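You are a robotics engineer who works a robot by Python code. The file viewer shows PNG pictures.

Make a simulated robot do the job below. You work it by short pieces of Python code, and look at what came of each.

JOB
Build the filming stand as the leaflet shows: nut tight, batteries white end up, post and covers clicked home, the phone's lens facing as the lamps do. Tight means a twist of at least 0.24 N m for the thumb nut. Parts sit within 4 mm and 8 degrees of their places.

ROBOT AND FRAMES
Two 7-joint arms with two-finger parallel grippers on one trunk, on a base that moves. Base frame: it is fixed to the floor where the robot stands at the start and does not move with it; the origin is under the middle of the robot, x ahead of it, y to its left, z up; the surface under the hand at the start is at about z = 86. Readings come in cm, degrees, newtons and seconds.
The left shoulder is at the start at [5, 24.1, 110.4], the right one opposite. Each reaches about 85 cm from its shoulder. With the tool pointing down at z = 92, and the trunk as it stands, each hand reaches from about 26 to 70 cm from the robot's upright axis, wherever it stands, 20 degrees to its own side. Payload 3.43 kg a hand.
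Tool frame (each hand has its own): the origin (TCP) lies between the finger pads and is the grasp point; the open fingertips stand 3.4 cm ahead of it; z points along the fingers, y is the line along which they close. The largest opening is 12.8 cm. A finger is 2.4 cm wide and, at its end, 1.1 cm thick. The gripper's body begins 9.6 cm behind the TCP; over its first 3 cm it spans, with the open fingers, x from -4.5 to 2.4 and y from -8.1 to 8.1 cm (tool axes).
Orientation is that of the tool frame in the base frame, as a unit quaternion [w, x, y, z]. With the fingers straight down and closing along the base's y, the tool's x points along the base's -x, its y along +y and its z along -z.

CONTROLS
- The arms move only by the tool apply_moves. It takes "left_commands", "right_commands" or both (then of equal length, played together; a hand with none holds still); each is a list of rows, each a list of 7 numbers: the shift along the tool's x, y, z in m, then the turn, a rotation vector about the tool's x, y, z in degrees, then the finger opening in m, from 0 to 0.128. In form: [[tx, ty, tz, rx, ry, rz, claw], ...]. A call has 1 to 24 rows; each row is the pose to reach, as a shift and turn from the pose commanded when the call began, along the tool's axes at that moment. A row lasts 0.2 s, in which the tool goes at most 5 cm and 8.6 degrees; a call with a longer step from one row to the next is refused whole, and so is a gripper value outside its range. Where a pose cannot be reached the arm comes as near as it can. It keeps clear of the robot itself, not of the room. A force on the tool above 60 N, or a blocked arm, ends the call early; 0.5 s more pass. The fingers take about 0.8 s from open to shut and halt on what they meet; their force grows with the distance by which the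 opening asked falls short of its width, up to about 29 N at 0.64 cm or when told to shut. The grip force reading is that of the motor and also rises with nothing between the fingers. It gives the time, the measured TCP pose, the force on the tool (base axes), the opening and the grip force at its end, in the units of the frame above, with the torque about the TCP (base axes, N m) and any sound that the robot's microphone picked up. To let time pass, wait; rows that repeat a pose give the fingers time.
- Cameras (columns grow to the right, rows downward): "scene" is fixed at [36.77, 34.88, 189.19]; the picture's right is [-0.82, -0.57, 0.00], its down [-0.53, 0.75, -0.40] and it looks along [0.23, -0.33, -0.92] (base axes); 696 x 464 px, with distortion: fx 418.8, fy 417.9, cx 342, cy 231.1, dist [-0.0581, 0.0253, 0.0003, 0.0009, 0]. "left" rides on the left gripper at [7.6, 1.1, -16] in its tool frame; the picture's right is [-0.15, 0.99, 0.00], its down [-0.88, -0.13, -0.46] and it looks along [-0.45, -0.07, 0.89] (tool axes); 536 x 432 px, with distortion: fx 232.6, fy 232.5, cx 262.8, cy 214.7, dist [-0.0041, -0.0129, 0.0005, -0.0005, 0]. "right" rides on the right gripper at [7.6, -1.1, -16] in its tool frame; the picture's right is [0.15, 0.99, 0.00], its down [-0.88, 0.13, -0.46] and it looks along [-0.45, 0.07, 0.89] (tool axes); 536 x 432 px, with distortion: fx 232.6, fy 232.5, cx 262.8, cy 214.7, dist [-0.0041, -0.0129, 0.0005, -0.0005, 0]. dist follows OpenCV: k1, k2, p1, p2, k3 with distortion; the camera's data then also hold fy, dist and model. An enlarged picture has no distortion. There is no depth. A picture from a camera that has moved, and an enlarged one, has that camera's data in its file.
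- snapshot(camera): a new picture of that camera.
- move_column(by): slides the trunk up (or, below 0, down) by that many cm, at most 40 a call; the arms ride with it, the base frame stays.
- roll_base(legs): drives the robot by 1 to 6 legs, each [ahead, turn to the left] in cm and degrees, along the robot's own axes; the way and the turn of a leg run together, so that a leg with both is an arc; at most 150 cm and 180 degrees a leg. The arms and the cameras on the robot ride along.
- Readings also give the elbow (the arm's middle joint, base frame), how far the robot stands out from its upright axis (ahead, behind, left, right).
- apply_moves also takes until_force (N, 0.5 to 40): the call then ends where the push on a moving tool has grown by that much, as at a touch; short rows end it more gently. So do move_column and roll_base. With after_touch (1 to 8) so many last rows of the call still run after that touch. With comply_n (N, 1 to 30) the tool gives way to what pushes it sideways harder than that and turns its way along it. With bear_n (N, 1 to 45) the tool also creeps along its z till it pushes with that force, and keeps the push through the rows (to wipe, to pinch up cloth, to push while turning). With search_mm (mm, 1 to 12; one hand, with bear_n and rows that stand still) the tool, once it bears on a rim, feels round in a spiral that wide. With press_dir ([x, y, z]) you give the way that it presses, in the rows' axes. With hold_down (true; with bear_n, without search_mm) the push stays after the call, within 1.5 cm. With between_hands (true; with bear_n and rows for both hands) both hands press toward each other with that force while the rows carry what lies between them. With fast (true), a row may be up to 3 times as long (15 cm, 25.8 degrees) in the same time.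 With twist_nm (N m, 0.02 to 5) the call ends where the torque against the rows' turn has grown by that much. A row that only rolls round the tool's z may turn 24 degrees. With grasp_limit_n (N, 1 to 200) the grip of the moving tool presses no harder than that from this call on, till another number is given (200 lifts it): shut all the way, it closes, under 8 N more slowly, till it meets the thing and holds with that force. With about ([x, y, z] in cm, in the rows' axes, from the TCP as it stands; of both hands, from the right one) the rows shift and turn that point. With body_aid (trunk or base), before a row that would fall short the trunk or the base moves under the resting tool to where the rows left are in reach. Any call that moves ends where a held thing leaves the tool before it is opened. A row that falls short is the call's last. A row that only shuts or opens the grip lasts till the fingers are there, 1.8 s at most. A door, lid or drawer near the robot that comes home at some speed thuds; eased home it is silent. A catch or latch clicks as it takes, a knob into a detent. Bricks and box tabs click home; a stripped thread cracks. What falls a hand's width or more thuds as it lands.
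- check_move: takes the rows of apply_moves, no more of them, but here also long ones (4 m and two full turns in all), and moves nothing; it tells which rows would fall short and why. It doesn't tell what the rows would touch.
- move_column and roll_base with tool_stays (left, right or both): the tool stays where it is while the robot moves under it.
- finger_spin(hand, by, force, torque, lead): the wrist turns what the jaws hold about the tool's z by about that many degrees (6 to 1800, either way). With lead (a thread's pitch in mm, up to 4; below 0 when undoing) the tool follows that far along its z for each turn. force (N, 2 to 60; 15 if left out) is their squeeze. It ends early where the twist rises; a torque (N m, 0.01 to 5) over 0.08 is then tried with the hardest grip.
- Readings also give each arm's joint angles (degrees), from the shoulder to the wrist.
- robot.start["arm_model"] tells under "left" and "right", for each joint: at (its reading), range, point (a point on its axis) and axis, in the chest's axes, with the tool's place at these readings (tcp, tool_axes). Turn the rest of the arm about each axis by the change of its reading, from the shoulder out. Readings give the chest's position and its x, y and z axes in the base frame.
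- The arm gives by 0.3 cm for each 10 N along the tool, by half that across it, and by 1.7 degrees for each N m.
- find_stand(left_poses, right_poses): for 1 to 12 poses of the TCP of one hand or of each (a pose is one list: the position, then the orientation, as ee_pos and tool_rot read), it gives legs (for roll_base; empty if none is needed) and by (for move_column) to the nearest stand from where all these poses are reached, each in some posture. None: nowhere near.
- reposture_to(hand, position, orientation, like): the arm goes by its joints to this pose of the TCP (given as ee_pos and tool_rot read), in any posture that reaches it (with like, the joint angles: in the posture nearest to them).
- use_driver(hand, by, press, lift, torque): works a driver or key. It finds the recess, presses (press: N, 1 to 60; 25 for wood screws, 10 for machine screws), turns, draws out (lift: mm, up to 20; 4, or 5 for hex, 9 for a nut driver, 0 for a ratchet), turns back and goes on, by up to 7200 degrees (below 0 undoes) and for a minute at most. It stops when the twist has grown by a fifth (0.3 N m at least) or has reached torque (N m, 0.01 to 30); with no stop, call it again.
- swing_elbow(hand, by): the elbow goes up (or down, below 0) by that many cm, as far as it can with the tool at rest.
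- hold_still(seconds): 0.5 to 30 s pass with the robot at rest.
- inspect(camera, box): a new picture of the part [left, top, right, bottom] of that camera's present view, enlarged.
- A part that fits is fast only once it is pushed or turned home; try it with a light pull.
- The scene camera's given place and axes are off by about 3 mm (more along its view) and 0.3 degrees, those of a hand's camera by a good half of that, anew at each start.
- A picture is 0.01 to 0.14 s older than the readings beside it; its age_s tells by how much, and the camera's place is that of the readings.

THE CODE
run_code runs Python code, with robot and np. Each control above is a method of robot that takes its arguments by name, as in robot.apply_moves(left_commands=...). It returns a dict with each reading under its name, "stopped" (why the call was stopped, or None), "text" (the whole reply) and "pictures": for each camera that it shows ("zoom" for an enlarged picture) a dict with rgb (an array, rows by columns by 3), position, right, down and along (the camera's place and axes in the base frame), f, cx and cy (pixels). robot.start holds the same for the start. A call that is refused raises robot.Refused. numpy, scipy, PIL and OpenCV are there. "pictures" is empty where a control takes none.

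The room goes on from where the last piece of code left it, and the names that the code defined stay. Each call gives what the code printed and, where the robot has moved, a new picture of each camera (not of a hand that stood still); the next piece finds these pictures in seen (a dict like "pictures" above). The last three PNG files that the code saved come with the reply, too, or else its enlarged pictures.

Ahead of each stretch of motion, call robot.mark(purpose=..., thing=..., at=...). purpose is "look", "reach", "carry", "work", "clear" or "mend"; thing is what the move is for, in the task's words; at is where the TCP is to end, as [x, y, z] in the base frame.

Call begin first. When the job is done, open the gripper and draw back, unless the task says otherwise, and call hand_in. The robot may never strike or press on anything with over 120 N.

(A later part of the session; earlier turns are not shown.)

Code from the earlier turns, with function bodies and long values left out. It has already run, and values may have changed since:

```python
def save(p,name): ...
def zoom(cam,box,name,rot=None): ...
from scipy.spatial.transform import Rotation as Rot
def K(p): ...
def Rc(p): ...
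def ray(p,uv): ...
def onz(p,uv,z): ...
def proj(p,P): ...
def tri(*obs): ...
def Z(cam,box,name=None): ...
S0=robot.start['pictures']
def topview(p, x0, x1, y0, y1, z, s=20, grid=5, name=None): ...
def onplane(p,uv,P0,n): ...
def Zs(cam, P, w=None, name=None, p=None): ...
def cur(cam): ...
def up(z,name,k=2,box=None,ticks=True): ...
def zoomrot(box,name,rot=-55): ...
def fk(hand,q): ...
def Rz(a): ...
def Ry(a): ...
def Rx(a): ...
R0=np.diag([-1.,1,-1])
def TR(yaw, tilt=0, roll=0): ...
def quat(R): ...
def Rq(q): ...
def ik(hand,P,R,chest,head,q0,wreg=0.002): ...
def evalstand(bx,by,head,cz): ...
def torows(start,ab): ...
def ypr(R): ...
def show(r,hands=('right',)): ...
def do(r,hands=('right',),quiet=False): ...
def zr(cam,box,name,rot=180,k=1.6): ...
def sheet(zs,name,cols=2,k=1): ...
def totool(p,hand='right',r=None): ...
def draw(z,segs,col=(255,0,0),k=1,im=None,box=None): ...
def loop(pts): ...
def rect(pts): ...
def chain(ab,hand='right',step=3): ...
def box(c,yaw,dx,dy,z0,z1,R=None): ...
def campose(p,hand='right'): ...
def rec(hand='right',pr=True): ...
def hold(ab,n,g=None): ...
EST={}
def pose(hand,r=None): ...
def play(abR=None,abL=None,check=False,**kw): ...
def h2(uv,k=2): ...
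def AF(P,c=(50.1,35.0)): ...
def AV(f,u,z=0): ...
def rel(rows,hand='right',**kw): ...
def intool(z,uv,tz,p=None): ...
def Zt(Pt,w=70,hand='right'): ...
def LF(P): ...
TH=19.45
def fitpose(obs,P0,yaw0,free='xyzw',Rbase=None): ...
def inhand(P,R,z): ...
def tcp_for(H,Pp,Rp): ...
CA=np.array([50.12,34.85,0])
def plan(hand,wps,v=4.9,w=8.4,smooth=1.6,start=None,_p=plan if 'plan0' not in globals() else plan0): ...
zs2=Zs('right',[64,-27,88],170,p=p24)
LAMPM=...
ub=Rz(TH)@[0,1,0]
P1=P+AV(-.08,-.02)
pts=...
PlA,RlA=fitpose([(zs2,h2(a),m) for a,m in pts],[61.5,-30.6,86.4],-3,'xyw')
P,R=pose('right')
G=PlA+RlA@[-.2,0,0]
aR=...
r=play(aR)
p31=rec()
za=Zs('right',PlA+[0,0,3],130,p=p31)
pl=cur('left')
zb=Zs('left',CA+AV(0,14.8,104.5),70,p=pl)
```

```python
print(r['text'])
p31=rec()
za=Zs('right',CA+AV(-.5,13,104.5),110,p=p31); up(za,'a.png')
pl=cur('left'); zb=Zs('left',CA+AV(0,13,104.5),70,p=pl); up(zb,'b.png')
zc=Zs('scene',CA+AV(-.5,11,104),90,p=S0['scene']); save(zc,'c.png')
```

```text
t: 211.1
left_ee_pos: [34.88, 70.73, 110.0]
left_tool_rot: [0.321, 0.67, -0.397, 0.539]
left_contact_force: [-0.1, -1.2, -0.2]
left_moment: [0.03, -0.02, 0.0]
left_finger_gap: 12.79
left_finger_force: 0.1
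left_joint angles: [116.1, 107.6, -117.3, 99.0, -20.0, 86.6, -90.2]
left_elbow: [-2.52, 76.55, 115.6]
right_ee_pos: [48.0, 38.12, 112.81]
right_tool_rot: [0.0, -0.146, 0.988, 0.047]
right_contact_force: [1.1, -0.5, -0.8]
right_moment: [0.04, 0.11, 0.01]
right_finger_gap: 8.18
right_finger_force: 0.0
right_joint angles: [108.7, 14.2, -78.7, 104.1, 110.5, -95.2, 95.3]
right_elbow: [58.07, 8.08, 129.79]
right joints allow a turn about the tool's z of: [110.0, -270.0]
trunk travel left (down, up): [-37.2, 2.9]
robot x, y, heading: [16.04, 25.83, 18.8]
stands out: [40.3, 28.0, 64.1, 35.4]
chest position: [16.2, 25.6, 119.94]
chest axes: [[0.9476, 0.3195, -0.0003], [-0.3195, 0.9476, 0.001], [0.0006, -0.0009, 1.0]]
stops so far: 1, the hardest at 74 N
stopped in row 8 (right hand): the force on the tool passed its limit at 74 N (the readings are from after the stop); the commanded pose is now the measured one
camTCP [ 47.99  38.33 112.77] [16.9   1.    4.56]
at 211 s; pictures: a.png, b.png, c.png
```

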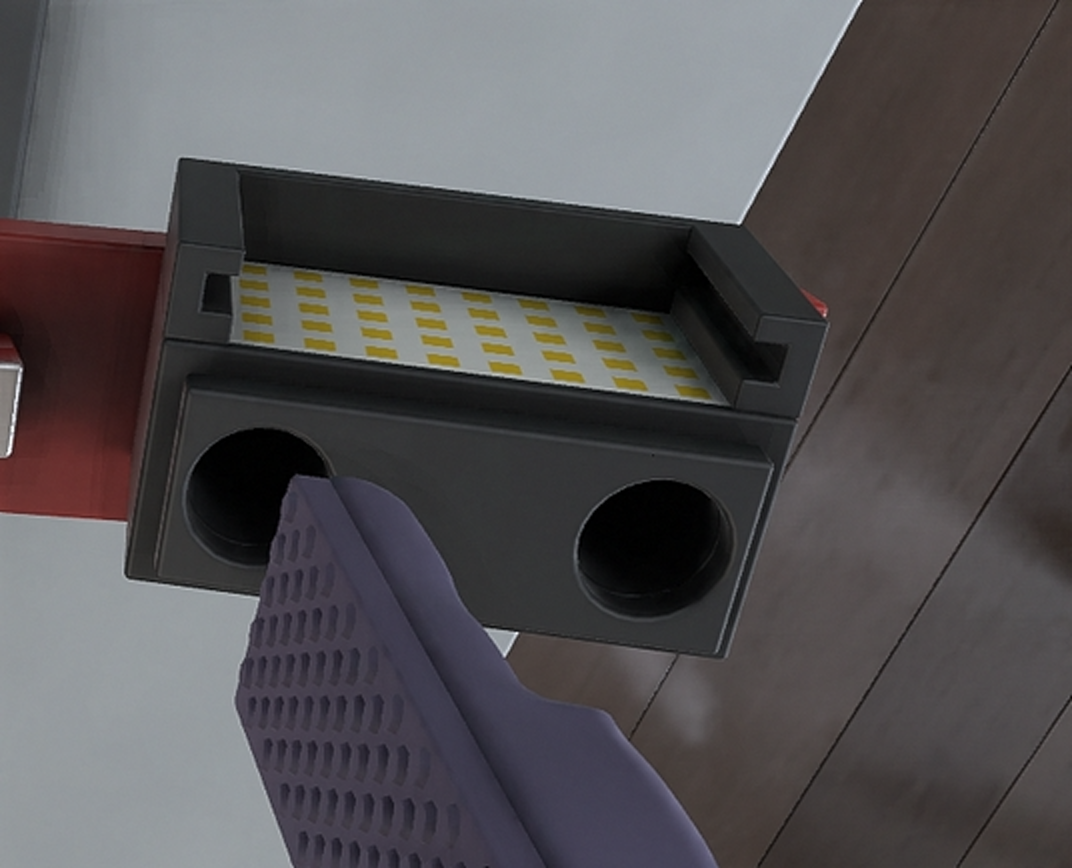

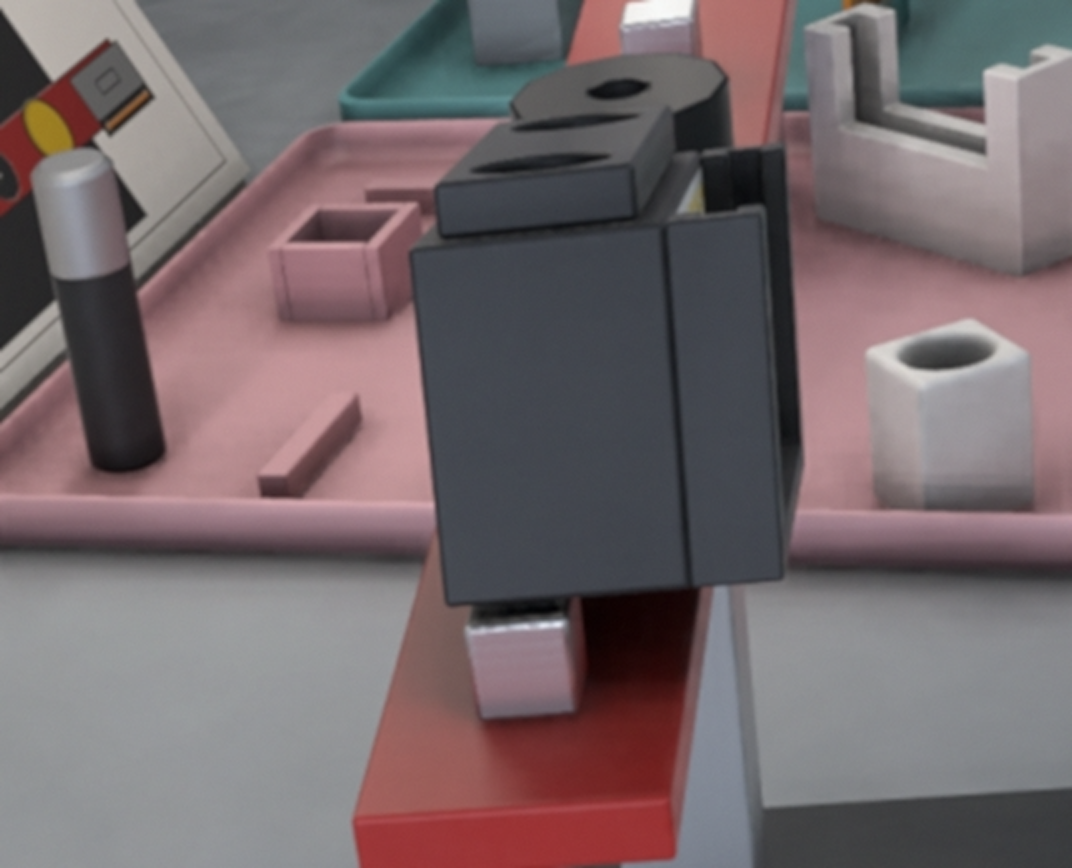

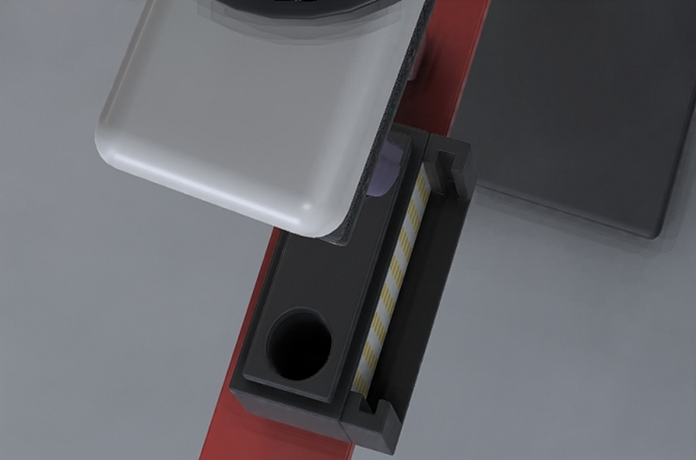

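```python
pts=[((187,388),(-1.1,-3,4.3)),((773,466),(-1.1,3,4.3)),((716,654),(1.1,3,4.3)),((159,574),(1.1,-3,4.3)),((165,340),(-1.4,-3.3,3.7)),((797,419),(-1.4,3.3,3.7)),((126,578),(1.4,-3.3,3.7)),((178,240),(-2.43,-3.3,3.7)),((829,322),(-2.43,3.3,3.7)),((180,157),(-2.43,-3.3,0)),((741,224),(-2.43,3.3,0)),((655,548),(0,2.07,4.3))]
ob=[(za,h2(a),m) for a,m in pts]
Pl2,Rl2=fitpose(ob,CA+AV(-.5,12,102.7),TH,'xyzwpr'); print(AF(Pl2))
ob2=[(zb,h2(a),m) for a,m in [((412,254),(1.4,3.3,3.7)),((447,606),(1.4,3.3,0)),((784,579),(-2.43,3.3,0)),((760,217),(-2.43,3.3,3.7)),((783,147),(-2.43,-3.3,3.7)),((439,192),(1.1,3,4.3)),((632,168),(-1.1,3,4.3))]]
Pl3,Rl3=fitpose(ob+ob2,CA+AV(-.5,12,102.7),TH,'xyzwpr'); print(AF(Pl3))
print([AF(Pl2+Rl2@np.array(m)) for m in [(0,-3.3,0),(0,3.3,0)]])
Rg=Rl2@R0; Pg=Pl2+Rl2@[-0.2,0,5.2]; print(Pg,ypr(Rg))
for sgn in (-1,1): print('tips',[AF(Pg+Rg@np.array([0,sgn*y,3.4])) for y in (3.3,4.1,5.2)])
```

```text
fit [ 45.72  46.12 102.82] yaw 20.28 p 0.54 r 11.55 rms px 1.04
[ -0.42  11.94 102.82]
fit [ 45.68  46.08 102.97] yaw 20.74 p 0.13 r 12.15 rms px 2.16
[ -0.48  11.92 102.97]
[array([ -0.38,   8.71, 102.16]), array([ -0.46,  15.18, 103.48])]
[ 45.94248703  45.09255916 107.91913014] [20.27503464 -0.53960132 11.55314517]
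tips [array([ -0.56,   8.35, 103.93]), array([ -0.55,   7.56, 103.77]), array([ -0.54,   6.49, 103.55])]
tips [array([ -0.64,  14.81, 105.25]), array([ -0.65,  15.6 , 105.41]), array([ -0.66,  16.68, 105.63])]
at 211 s; pictures: none, as the robot has not moved
```

```python
EST.pop('right',None)
Pg=Pl2+Rl2@[-0.2,0,5.4]; up_=Rl2[:,2]
aR=plan('right',[dict(P=Pg+4.6*up_,R=Rg,g=7.9,v=3,w=5),dict(t=.7),dict(P=Pg,v=1.0)],smooth=1.2)
robot.mark(purpose='mend',thing='lamp housing',at=list(Pg))
r=play(aR,until_force=3); p32=rec()
za=Zt([0,0,1.5],130); up(za,'a.png')
pl=cur('left'); zb=Zs('left',CA+AV(0,13,104.5),70,p=pl); up(zb,'b.png')
```

```text
right t 215.8 P [ 45.84  45.08 108.11] ypr [20.08 -0.59 11.18] F [-0.1, 0.5, 0.1] M [0.0, 0.04, 0.0] gap 7.87 gf 0.0 q [102.4, 6.0, -82.2, 99.2, 103.6, -85.7, 93.7] elb [57.59, 12.95, 127.1]
TEXT ["right joints allow a turn about the tool's z of: [80.0, -260.0]", 'stops so far: 1, the hardest at 74 N']
camTCP [ 45.82  45.16 108.04] [19.91 -0.56 11.12]
at 216 s; pictures: scene, right, a.png, b.png
```

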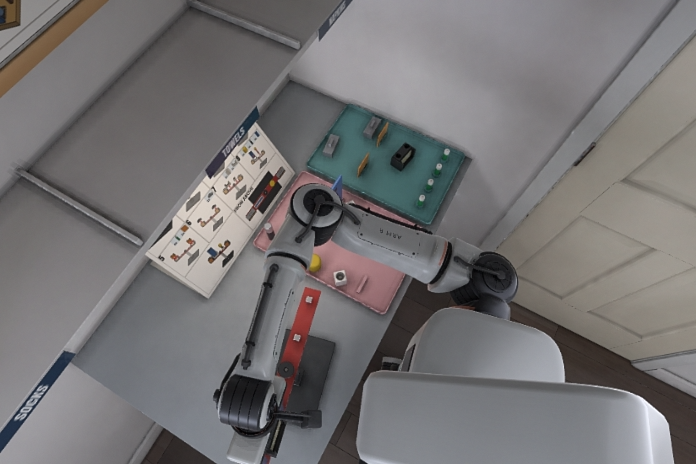

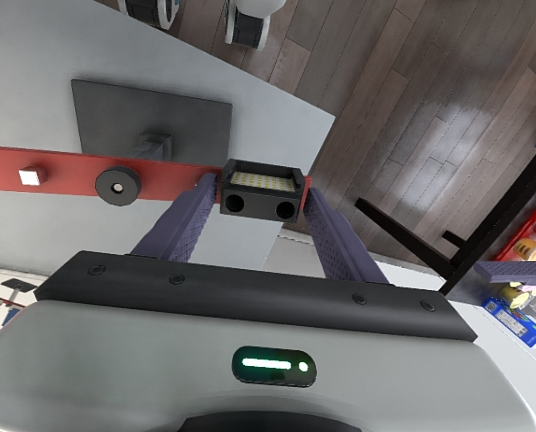

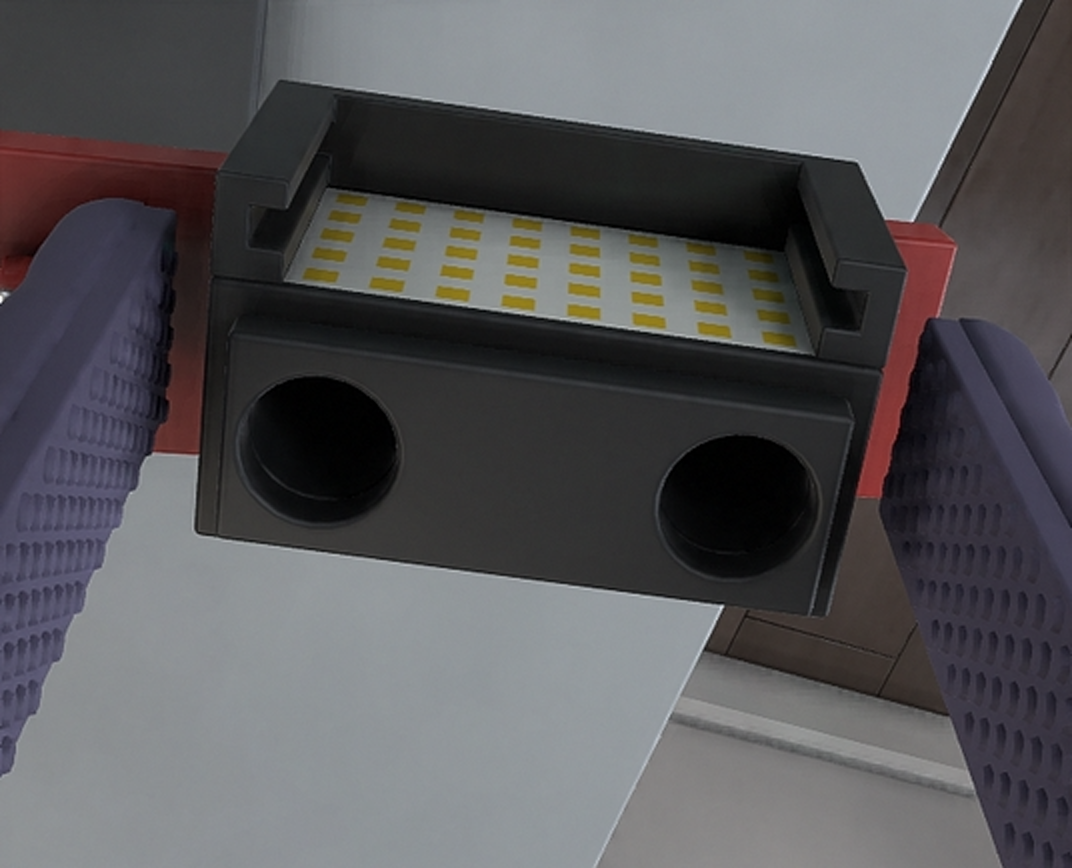

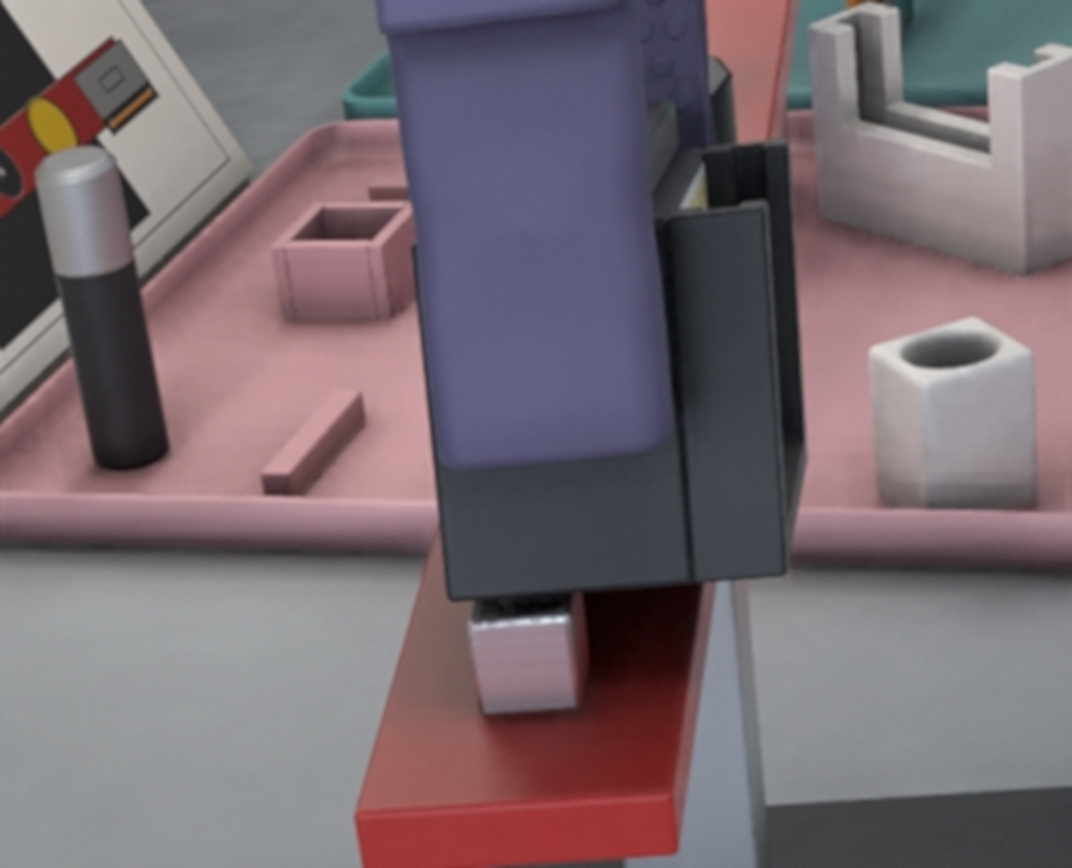

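```python
def grip(limit=None,hand='right'):
    kw={} if limit is None else dict(grasp_limit_n=limit)
    return rel([([0,0,0],0)]*2,hand=hand,**kw)
def release(g,hand='right'):
    r=rel([([0,0,0],g)],hand=hand)
    if r[hand+'_finger_gap']<g-0.35: r=rel([([0,0,0],g)]*2,hand=hand)
    assert r[hand+'_finger_gap']>g-0.4, 'fingers not open'
    return r
r=grip(15); p33=rec(); assert 6.3<r['right_finger_gap']<6.7
za=Zt([0,0,1.5],130); up(za,'a.png')
```

```text
right t 217.2 P [ 45.84  45.08 108.1 ] ypr [20.08 -0.59 11.18] F [-0.2, -0.1, 0.0] M [0.05, -0.02, -0.02] gap 6.6 gf 14.0 q [102.3, 6.0, -82.1, 99.3, 103.6, -85.7, 93.7] elb [57.59, 12.95, 127.1]
TEXT ["right joints allow a turn about the tool's z of: [80.0, -260.0]", 'stops so far: 1, the hardest at 74 N']
camTCP [ 45.82  45.16 108.03] [19.89 -0.57 11.16]
at 217 s; pictures: scene, right, a.png
```

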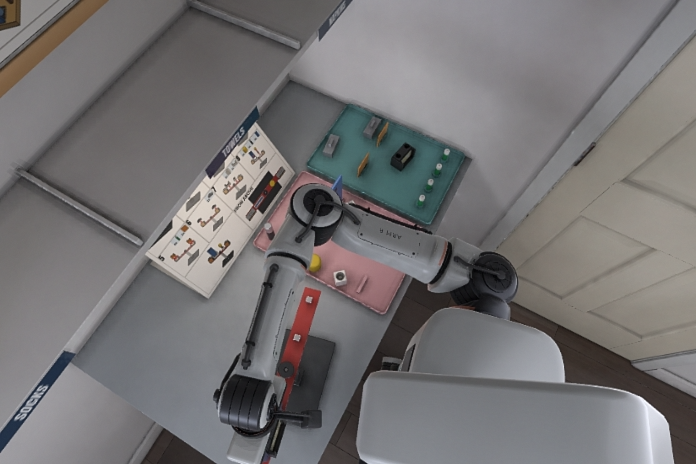

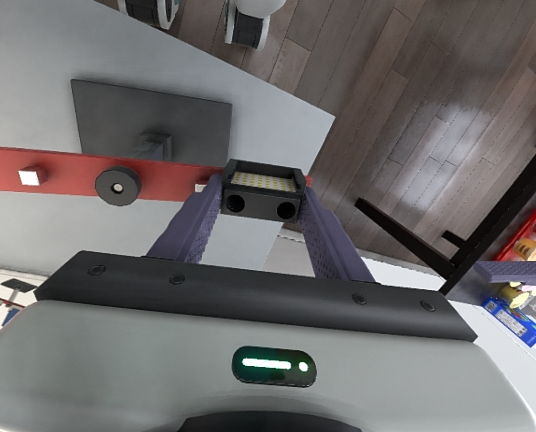

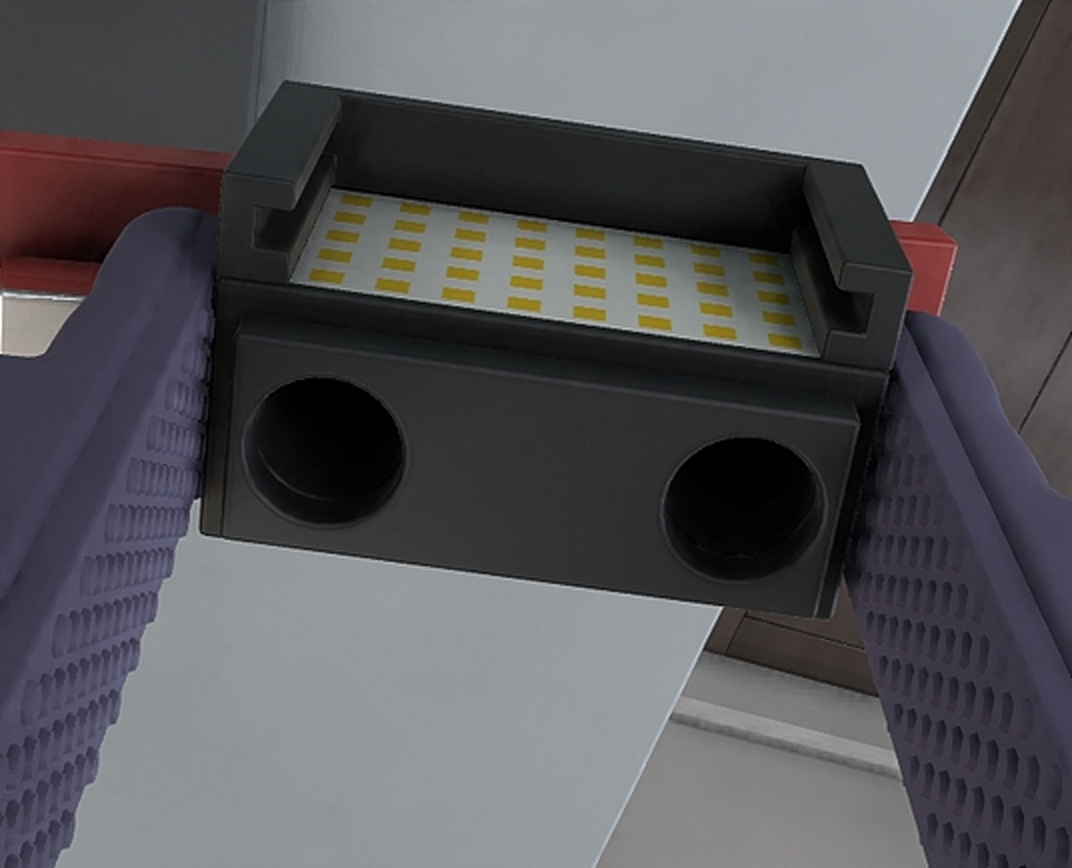

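```python
uv=[(236,335),(859,421),(817,617),(222,536),(219,277),(891,370),(200,533),(832,616),(223,173),(912,272),(286,80),(862,165),(324,452),(745,509)]
Pl,Rl=fitpose([(za,h2(a),m) for a,m in zip(uv,LAMPM)],Pl2,20,'xyzwpr')
HB=inhand(Pl,Rl,za); print(HB[0].round(2),Rot.from_matrix(R0.T@HB[1]).as_euler('ZYX',degrees=True).round(2))
print('bar corner',AF(onz(za,h2((957,242)),102.05)))
PL=np.array([50.1,35,0])+AV(0.1,14.6,102.05)
Pg,Rg=tcp_for(HB,PL,Rz(TH)); print(Pg,ypr(Rg))
P,R=pose('right')
aR=plan('right',[dict(P=P+[0,0,1.2],v=1),dict(P=Pg+[0,0,2.6],R=Rg,v=2,w=5),dict(P=Pg+[0,0,1.6],v=.6)])
r=play(aR); p34=rec()
za=Zt([0,0,1.5],130); up(za,'a.png')
pl=cur('left'); zb=Zs('left',CA+AV(0,14.8,104.5),70,p=pl); up(zb,'b.png')
zc=Zs('right',CA+AV(0,9,102.5),130,p=p34); up(zc,'c.png')
```

```text
fit [ 45.61  46.27 102.86] yaw 20.37 p 0.64 r 12.48 rms px 0.76
[-0.23  0.09  5.29] [0.46 0.16 1.32]
bar corner [ -1.69  17.4  102.05]
[ 45.09035853  48.75152734 107.34063079] [18.99636276  0.17536107 -1.31369537]
right t 219.7 P [ 45.07  48.6  109.01] ypr [19.01  0.51 -1.13] F [1.1, 0.3, 0.6] M [-0.01, 0.03, 0.03] gap 6.6 gf 14.2 q [107.5, -9.8, -84.8, 81.0, 106.3, -95.9, 91.8] elb [53.7, 20.33, 129.36]
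TEXT ["right joints allow a turn about the tool's z of: [90.0, -260.0]", 'stops so far: 1, the hardest at 74 N']
camTCP [ 45.16  48.57 109.06] [19.12  0.59 -1.25]
at 220 s; pictures: scene, right, a.png, b.png, c.png
```

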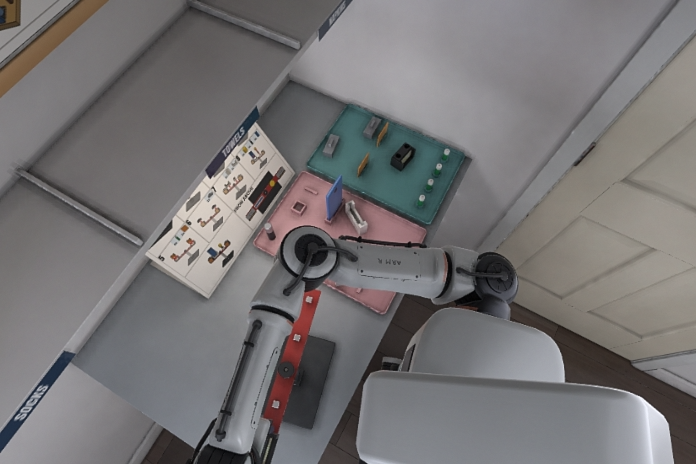

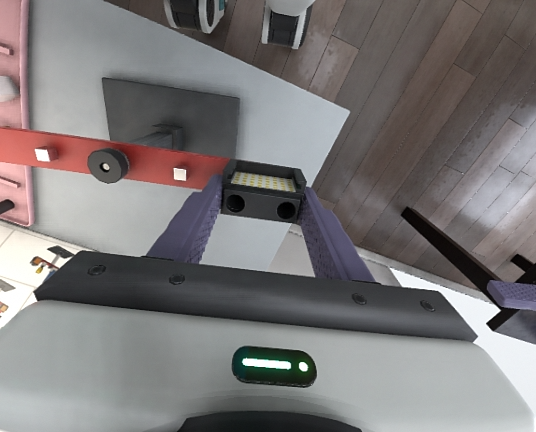

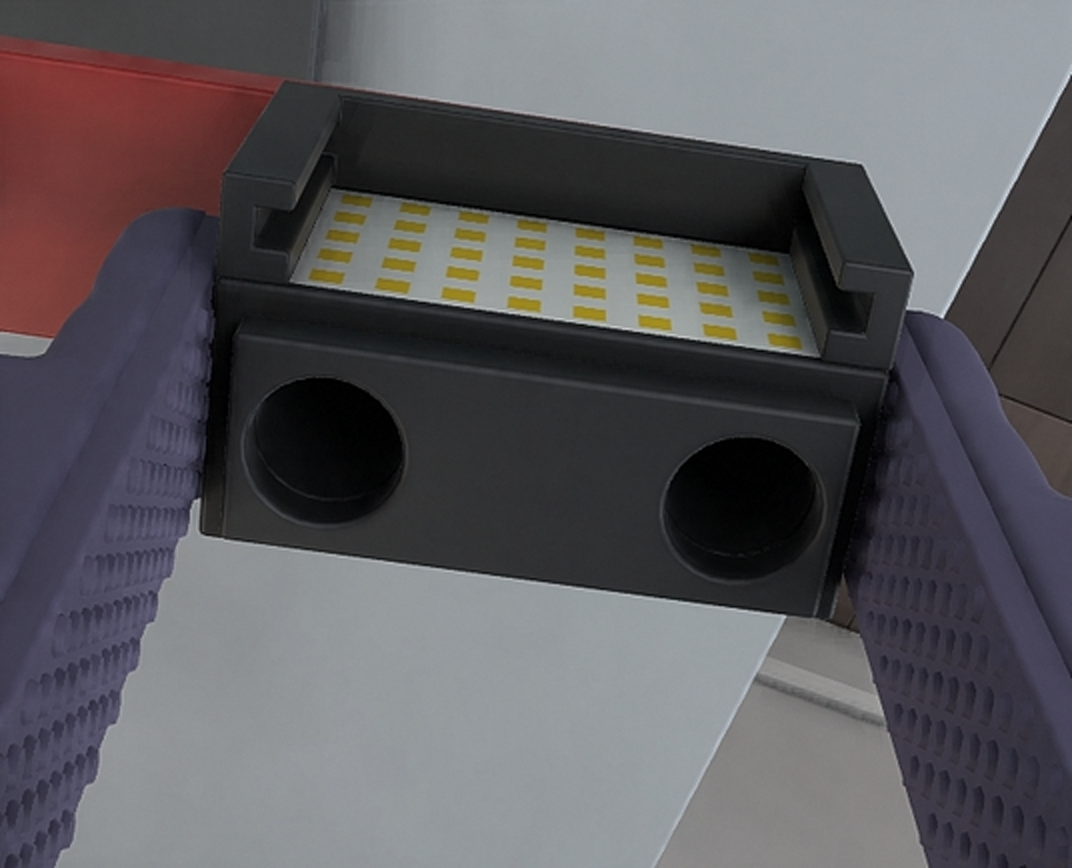

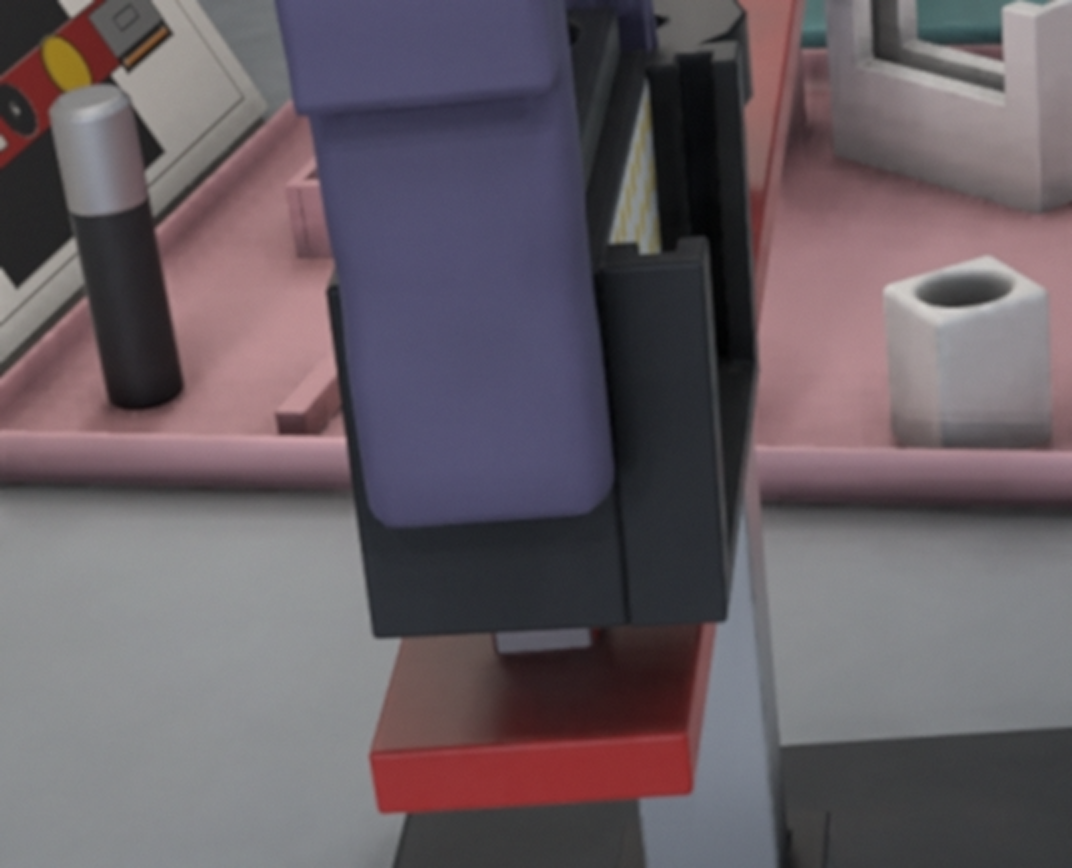

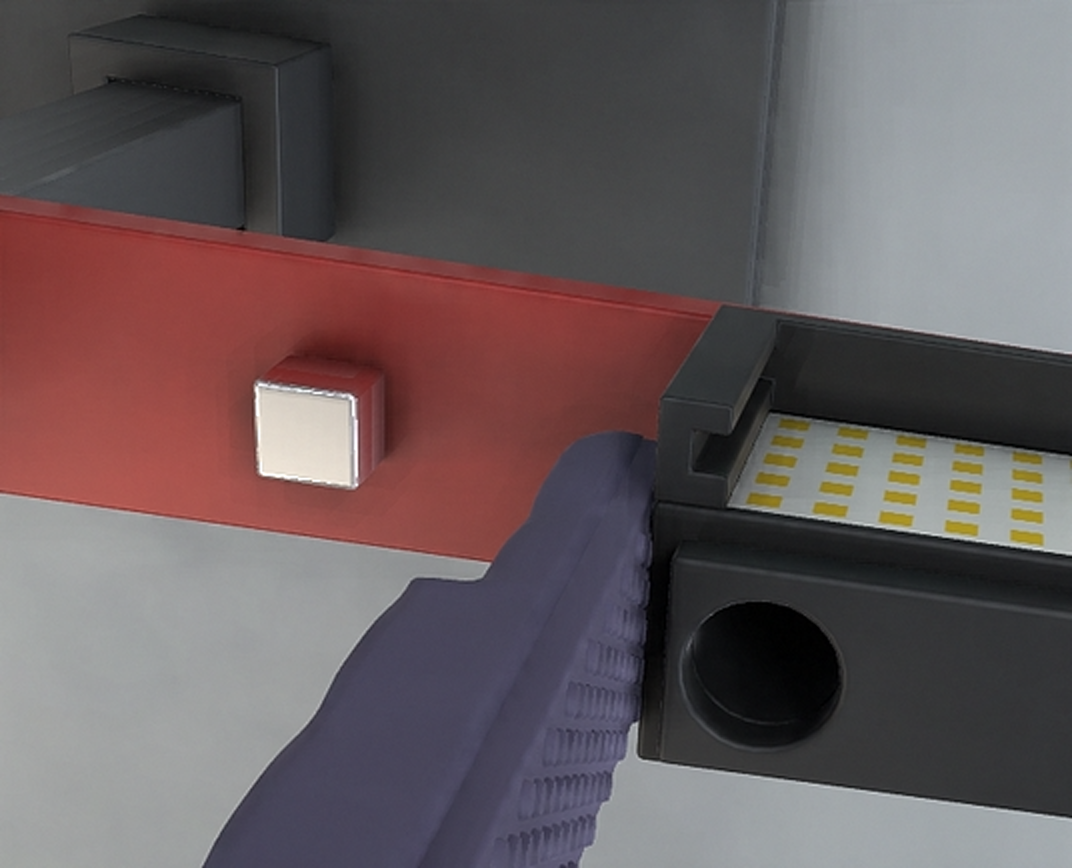

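```python
Pc,Rcam=campose(p34); Plamp=Pc+Rcam@HB[0]; print('lamp',AF(Plamp))
print('peg',AF(onz(zc,h2((307,434)),103.25)))
print('left bar',[AF(onplane(zb,h2(a),np.array([50.1,35,0])+AV(0,17.2),ub)) for a in [(371,754),(688,735)]])
print('left lamp',[AF(onplane(zb,h2(a),Plamp+AV(0,3.3),ub)) for a in [(374,638),(627,625),(726,621)]])
```

```text
lamp [  0.14  14.41 103.77]
peg [  0.1    6.29 103.25]
left bar [array([  1.85,  17.2 , 102.07]), array([ -1.72,  17.2 , 102.04])]
left lamp [array([  1.5 ,  17.71, 103.72]), array([ -1.25,  17.71, 103.66]), array([ -2.31,  17.71, 103.62])]
at 220 s; pictures: none, as the robot has not moved
```

```python
P,R=pose('right'); P1=P+AV(-.05,.08)
r=play(plan('right',[dict(P=P1+[0,0,-.2],t=1),dict(P=P1+[0,0,-2.1],v=.2)],smooth=1),until_force=6); p35=rec()
pl=cur('left'); zb=Zs('left',CA+AV(0,14.8,104.5),70,p=pl); up(zb,'b.png')
```

```text
right t 222.7 P [ 45.03  48.79 107.35] ypr [19.    0.41 -1.  ] F [0.1, -0.3, 1.8] M [0.02, 0.06, -0.01] gap 6.57 gf 13.4 q [105.9, -9.9, -85.9, 81.7, 104.9, -94.6, 92.3] elb [53.66, 20.71, 128.92]
STOPPED stopped in row 12 (right hand): the force on the tool changed by as much as was asked; the commanded pose now lies on the row's line, as far along as the tool got
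TEXT ["right joints allow a turn about the tool's z of: [80.0, -260.0]", 'stops so far: 1, the hardest at 74 N', "stopped in row 12 (right hand): the force on the tool changed by as much as was asked; the commanded pose now lies on the row's line, as far along as the tool got"]
camTCP [ 45.14  48.71 107.41] [18.92  0.52 -1.11]
at 223 s; pictures: scene, right, b.png
```

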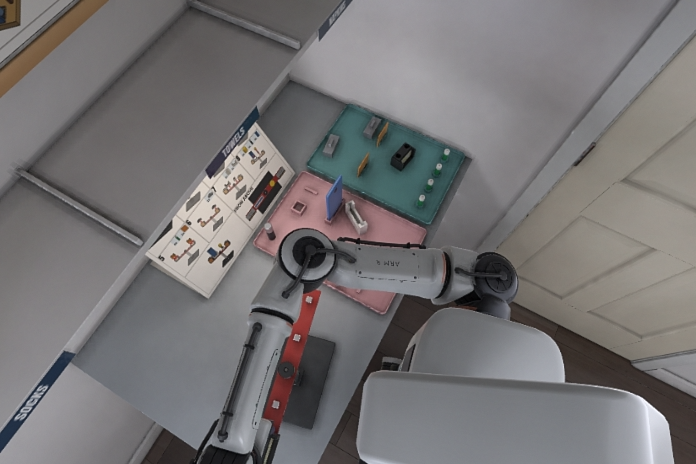

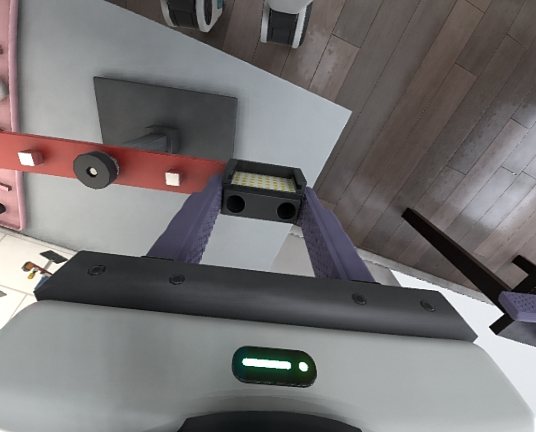

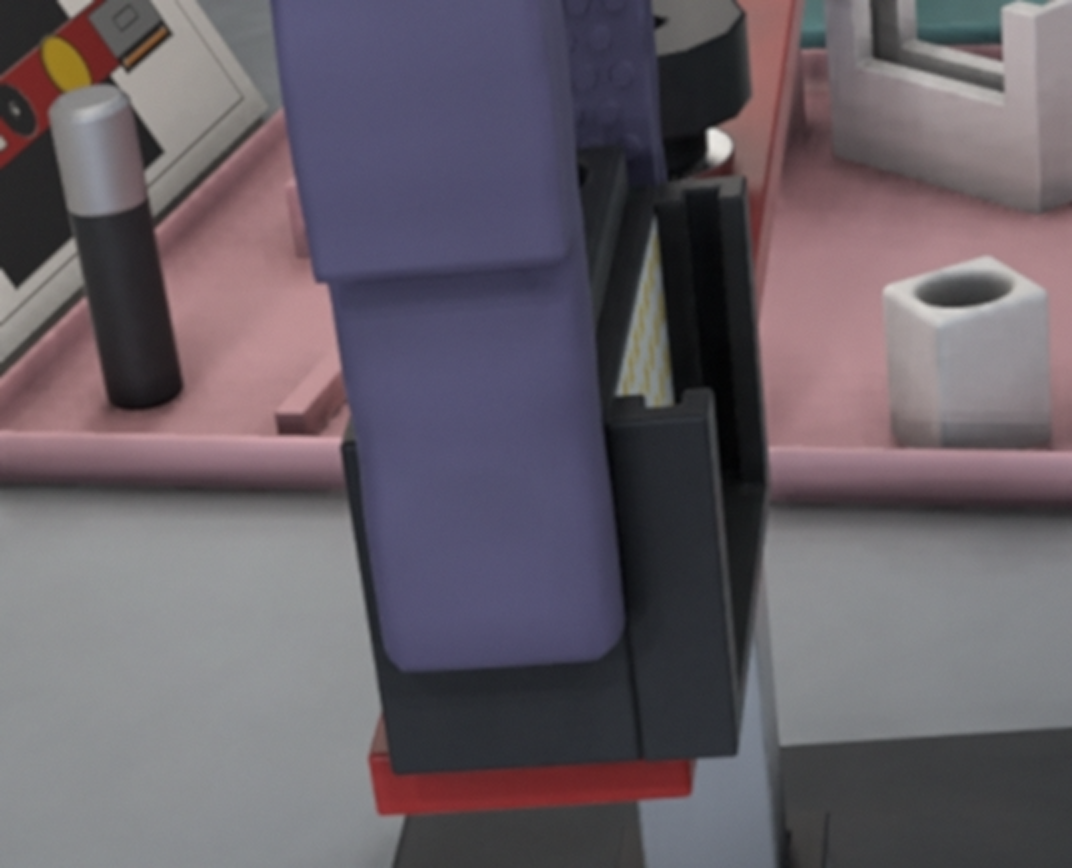

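```python
robot.mark(purpose='clear',thing='lamp housing',at=[45.1,48.7,112.5])
r=release(8.4); rec()
P,R=pose('right'); G=PlA+RlA@[-.2,0,0]
aR=plan('right',[dict(P=P+[0,0,5.5],v=3),dict(P=[53,20,112],R=TR(12)),dict(P=[57.5,-8,106.5],R=TR(3)),dict(P=[G[0],G[1],97.2],R=TR(-4.1)),dict(P=[G[0],G[1],95.2],v=1.3)])
print(len(aR),[a[0].round(1) for a in aR[:5]])
robot.mark(purpose='reach',thing='lamp housing',at=[G[0],G[1],91.1])
r=play(aR); p31=rec()
za=Zs('right',PlA+[0,0,3],130,p=p31); up(za,'a.png')
pl=cur('left'); zb=Zs('left',CA+AV(0,14.8,104.5),70,p=pl); up(zb,'b.png')
```

```text
right t 223.2 P [ 45.03  48.79 107.35] ypr [19.    0.41 -1.  ] F [-0.2, 1.1, 0.0] M [-0.03, 0.01, 0.01] gap 8.37 gf 0.1 q [105.9, -9.9, -85.9, 81.8, 104.9, -94.6, 92.3] elb [53.66, 20.71, 128.92]
TEXT ["right joints allow a turn about the tool's z of: [80.0, -260.0]", 'stops so far: 1, the hardest at 74 N']
camTCP [ 45.14  48.71 107.41] [18.92  0.52 -1.1 ]
22 [array([ 45.1,  48.7, 108.4]), array([ 45.2,  48.6, 111. ]), array([ 45.7,  46.7, 112.6]), array([ 46.9,  42.3, 112.7]), array([ 48.2,  37.6, 112.6])]
right t 227.9 P [ 61.3  -30.13  95.6 ] ypr [-4.01 -0.34 -0.13] F [0.5, 0.4, -0.1] M [0.02, 0.03, 0.0] gap 8.37 gf 0.0 q [94.0, 107.2, -94.2, 85.5, 88.7, -89.9, 1.0] elb [31.67, -26.52, 119.53]
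TEXT ["right joints allow a turn about the tool's z of: [170.0, -170.0]", 'stops so far: 1, the hardest at 74 N']
camTCP [ 61.19 -30.24  95.59] [-3.96 -0.25 -0.19]
at 228 s; pictures: scene, right, a.png, b.png
```

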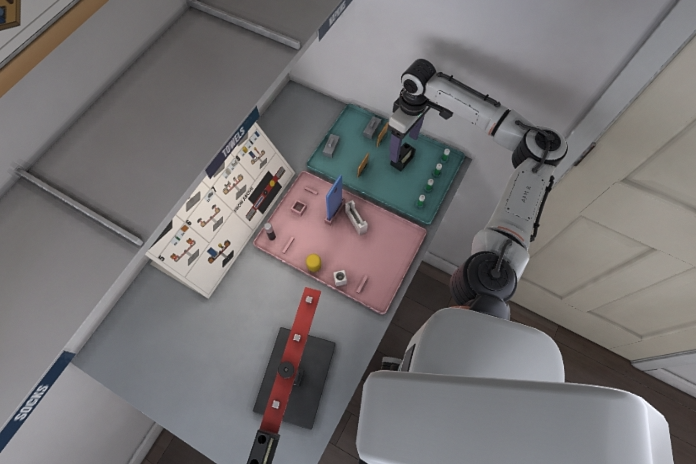

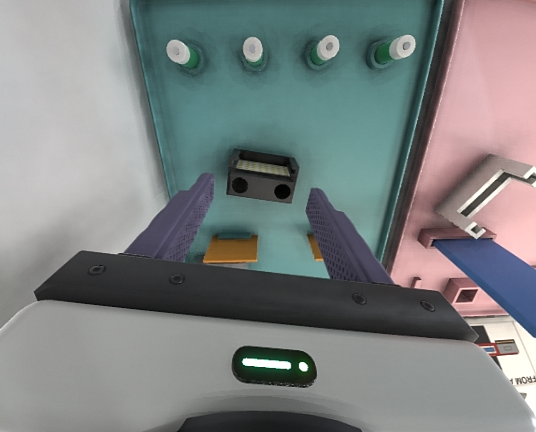

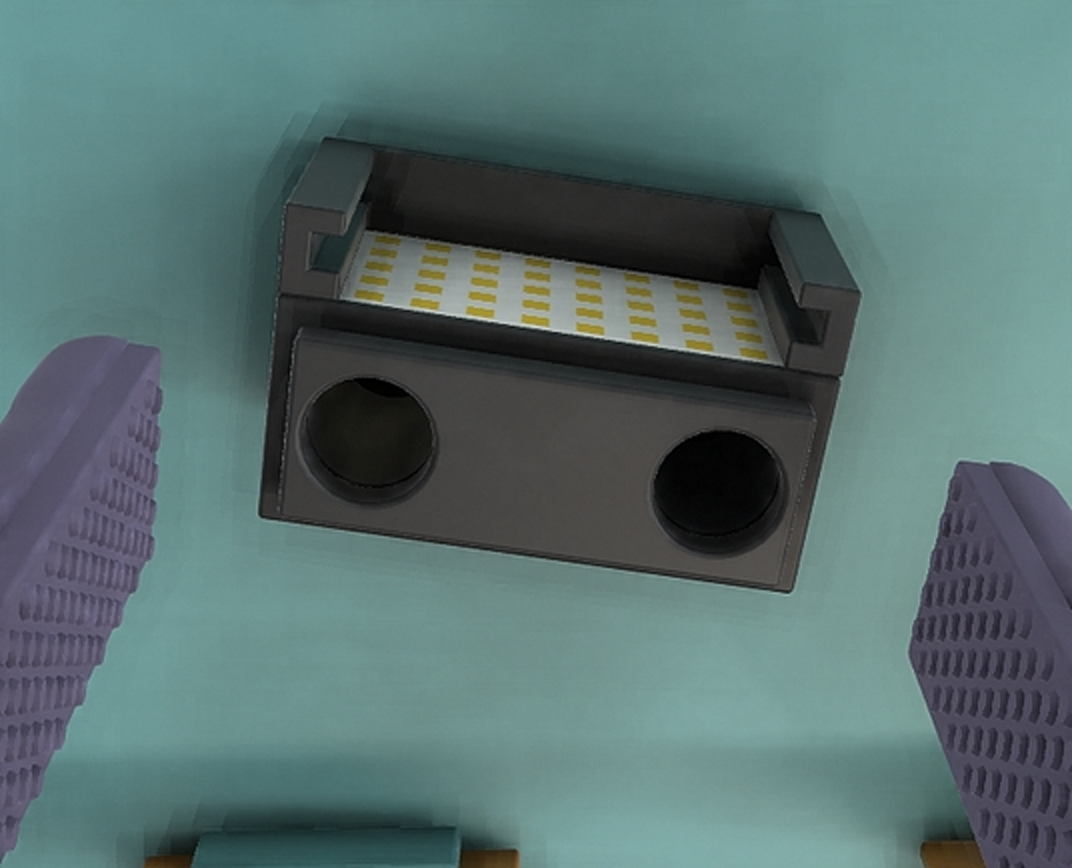

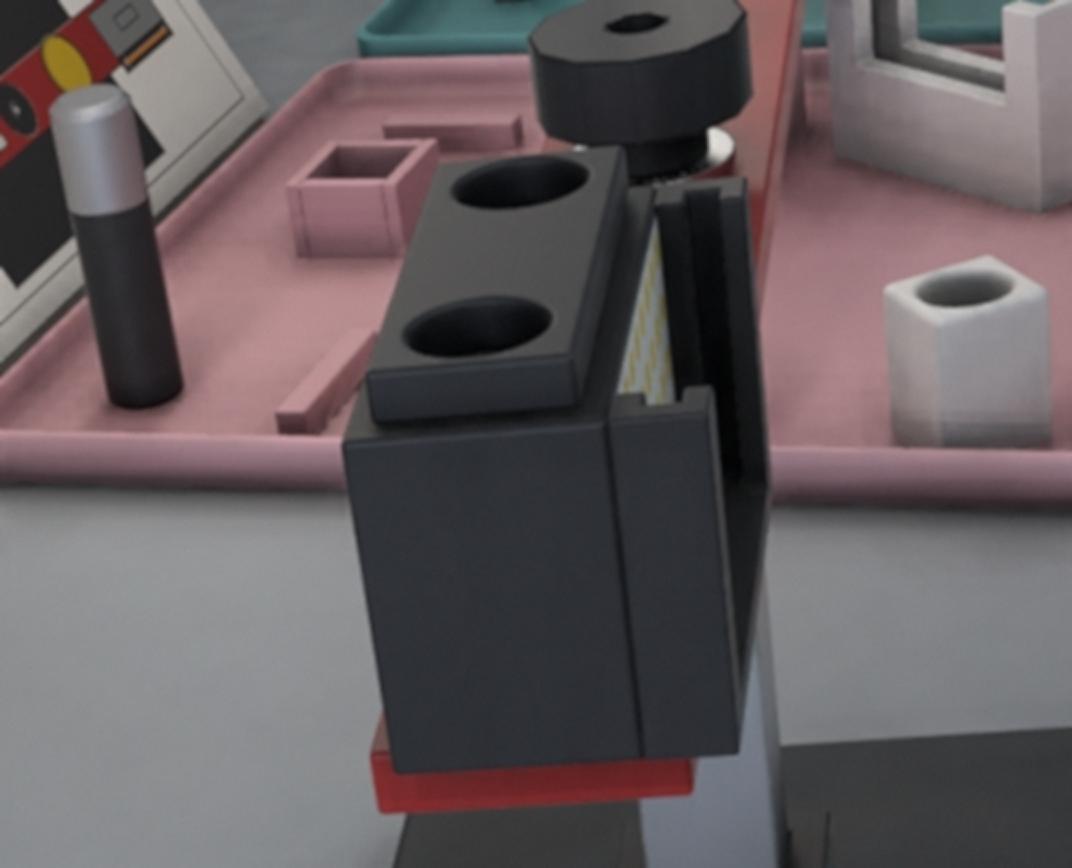

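```python
uv=[(295,339),(816,415),(779,585),(277,512),(279,294),(841,378),(259,516),(793,592),(285,204),(861,291),(325,137),(820,214),(368,440),(720,492)]
PlA,RlA=fitpose([(za,h2(a),m) for a,m in zip(uv,LAMPM)],PlA,-4,'xyw')
V31={'b1':Z('right',[150,10,290,100]),'b2':Z('right',[290,10,430,100]),'wall':Z('right',[90,0,250,200]),'f2':Zs('right',[69.9,-33.3,89],p=p31)}
G=PlA+RlA@[-.2,0,0]; yw=np.degrees(np.arctan2(RlA[1,0],RlA[0,0]))
aR=plan('right',[dict(P=[G[0],G[1],93.8],R=TR(yw),v=1.0),dict(P=[G[0],G[1],91.2],v=1.2)],smooth=1)
r=play(hold(aR,2,0),grasp_limit_n=15)
if r['right_finger_force']<12: r=grip()
p36=rec(); za=Zt([0,0,1.5],130); up(za,'a.png'); sheet([V31['b1'],V31['b2'],V31['wall'],V31['f2']],'b.png')
```

```text
fit [ 61.28 -30.31  86.4 ] yaw -4.25 p 0.00 r 0.00 rms px 0.95
right t 231.8 P [ 61.24 -30.38  91.17] ypr [-4.01 -0.34 -0.24] F [0.2, -0.3, -0.1] M [-0.01, 0.0, -0.02] gap 6.57 gf 13.8 q [91.4, 106.1, -101.0, 84.0, 90.3, -80.6, 0.6] elb [32.05, -26.56, 119.41]
TEXT ["right joints allow a turn about the tool's z of: [170.0, -170.0]", 'stops so far: 1, the hardest at 74 N']
camTCP [ 61.24 -30.47  91.  ] [-3.97 -0.19 -0.2 ]
at 232 s; pictures: scene, right, a.png, b.png
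```

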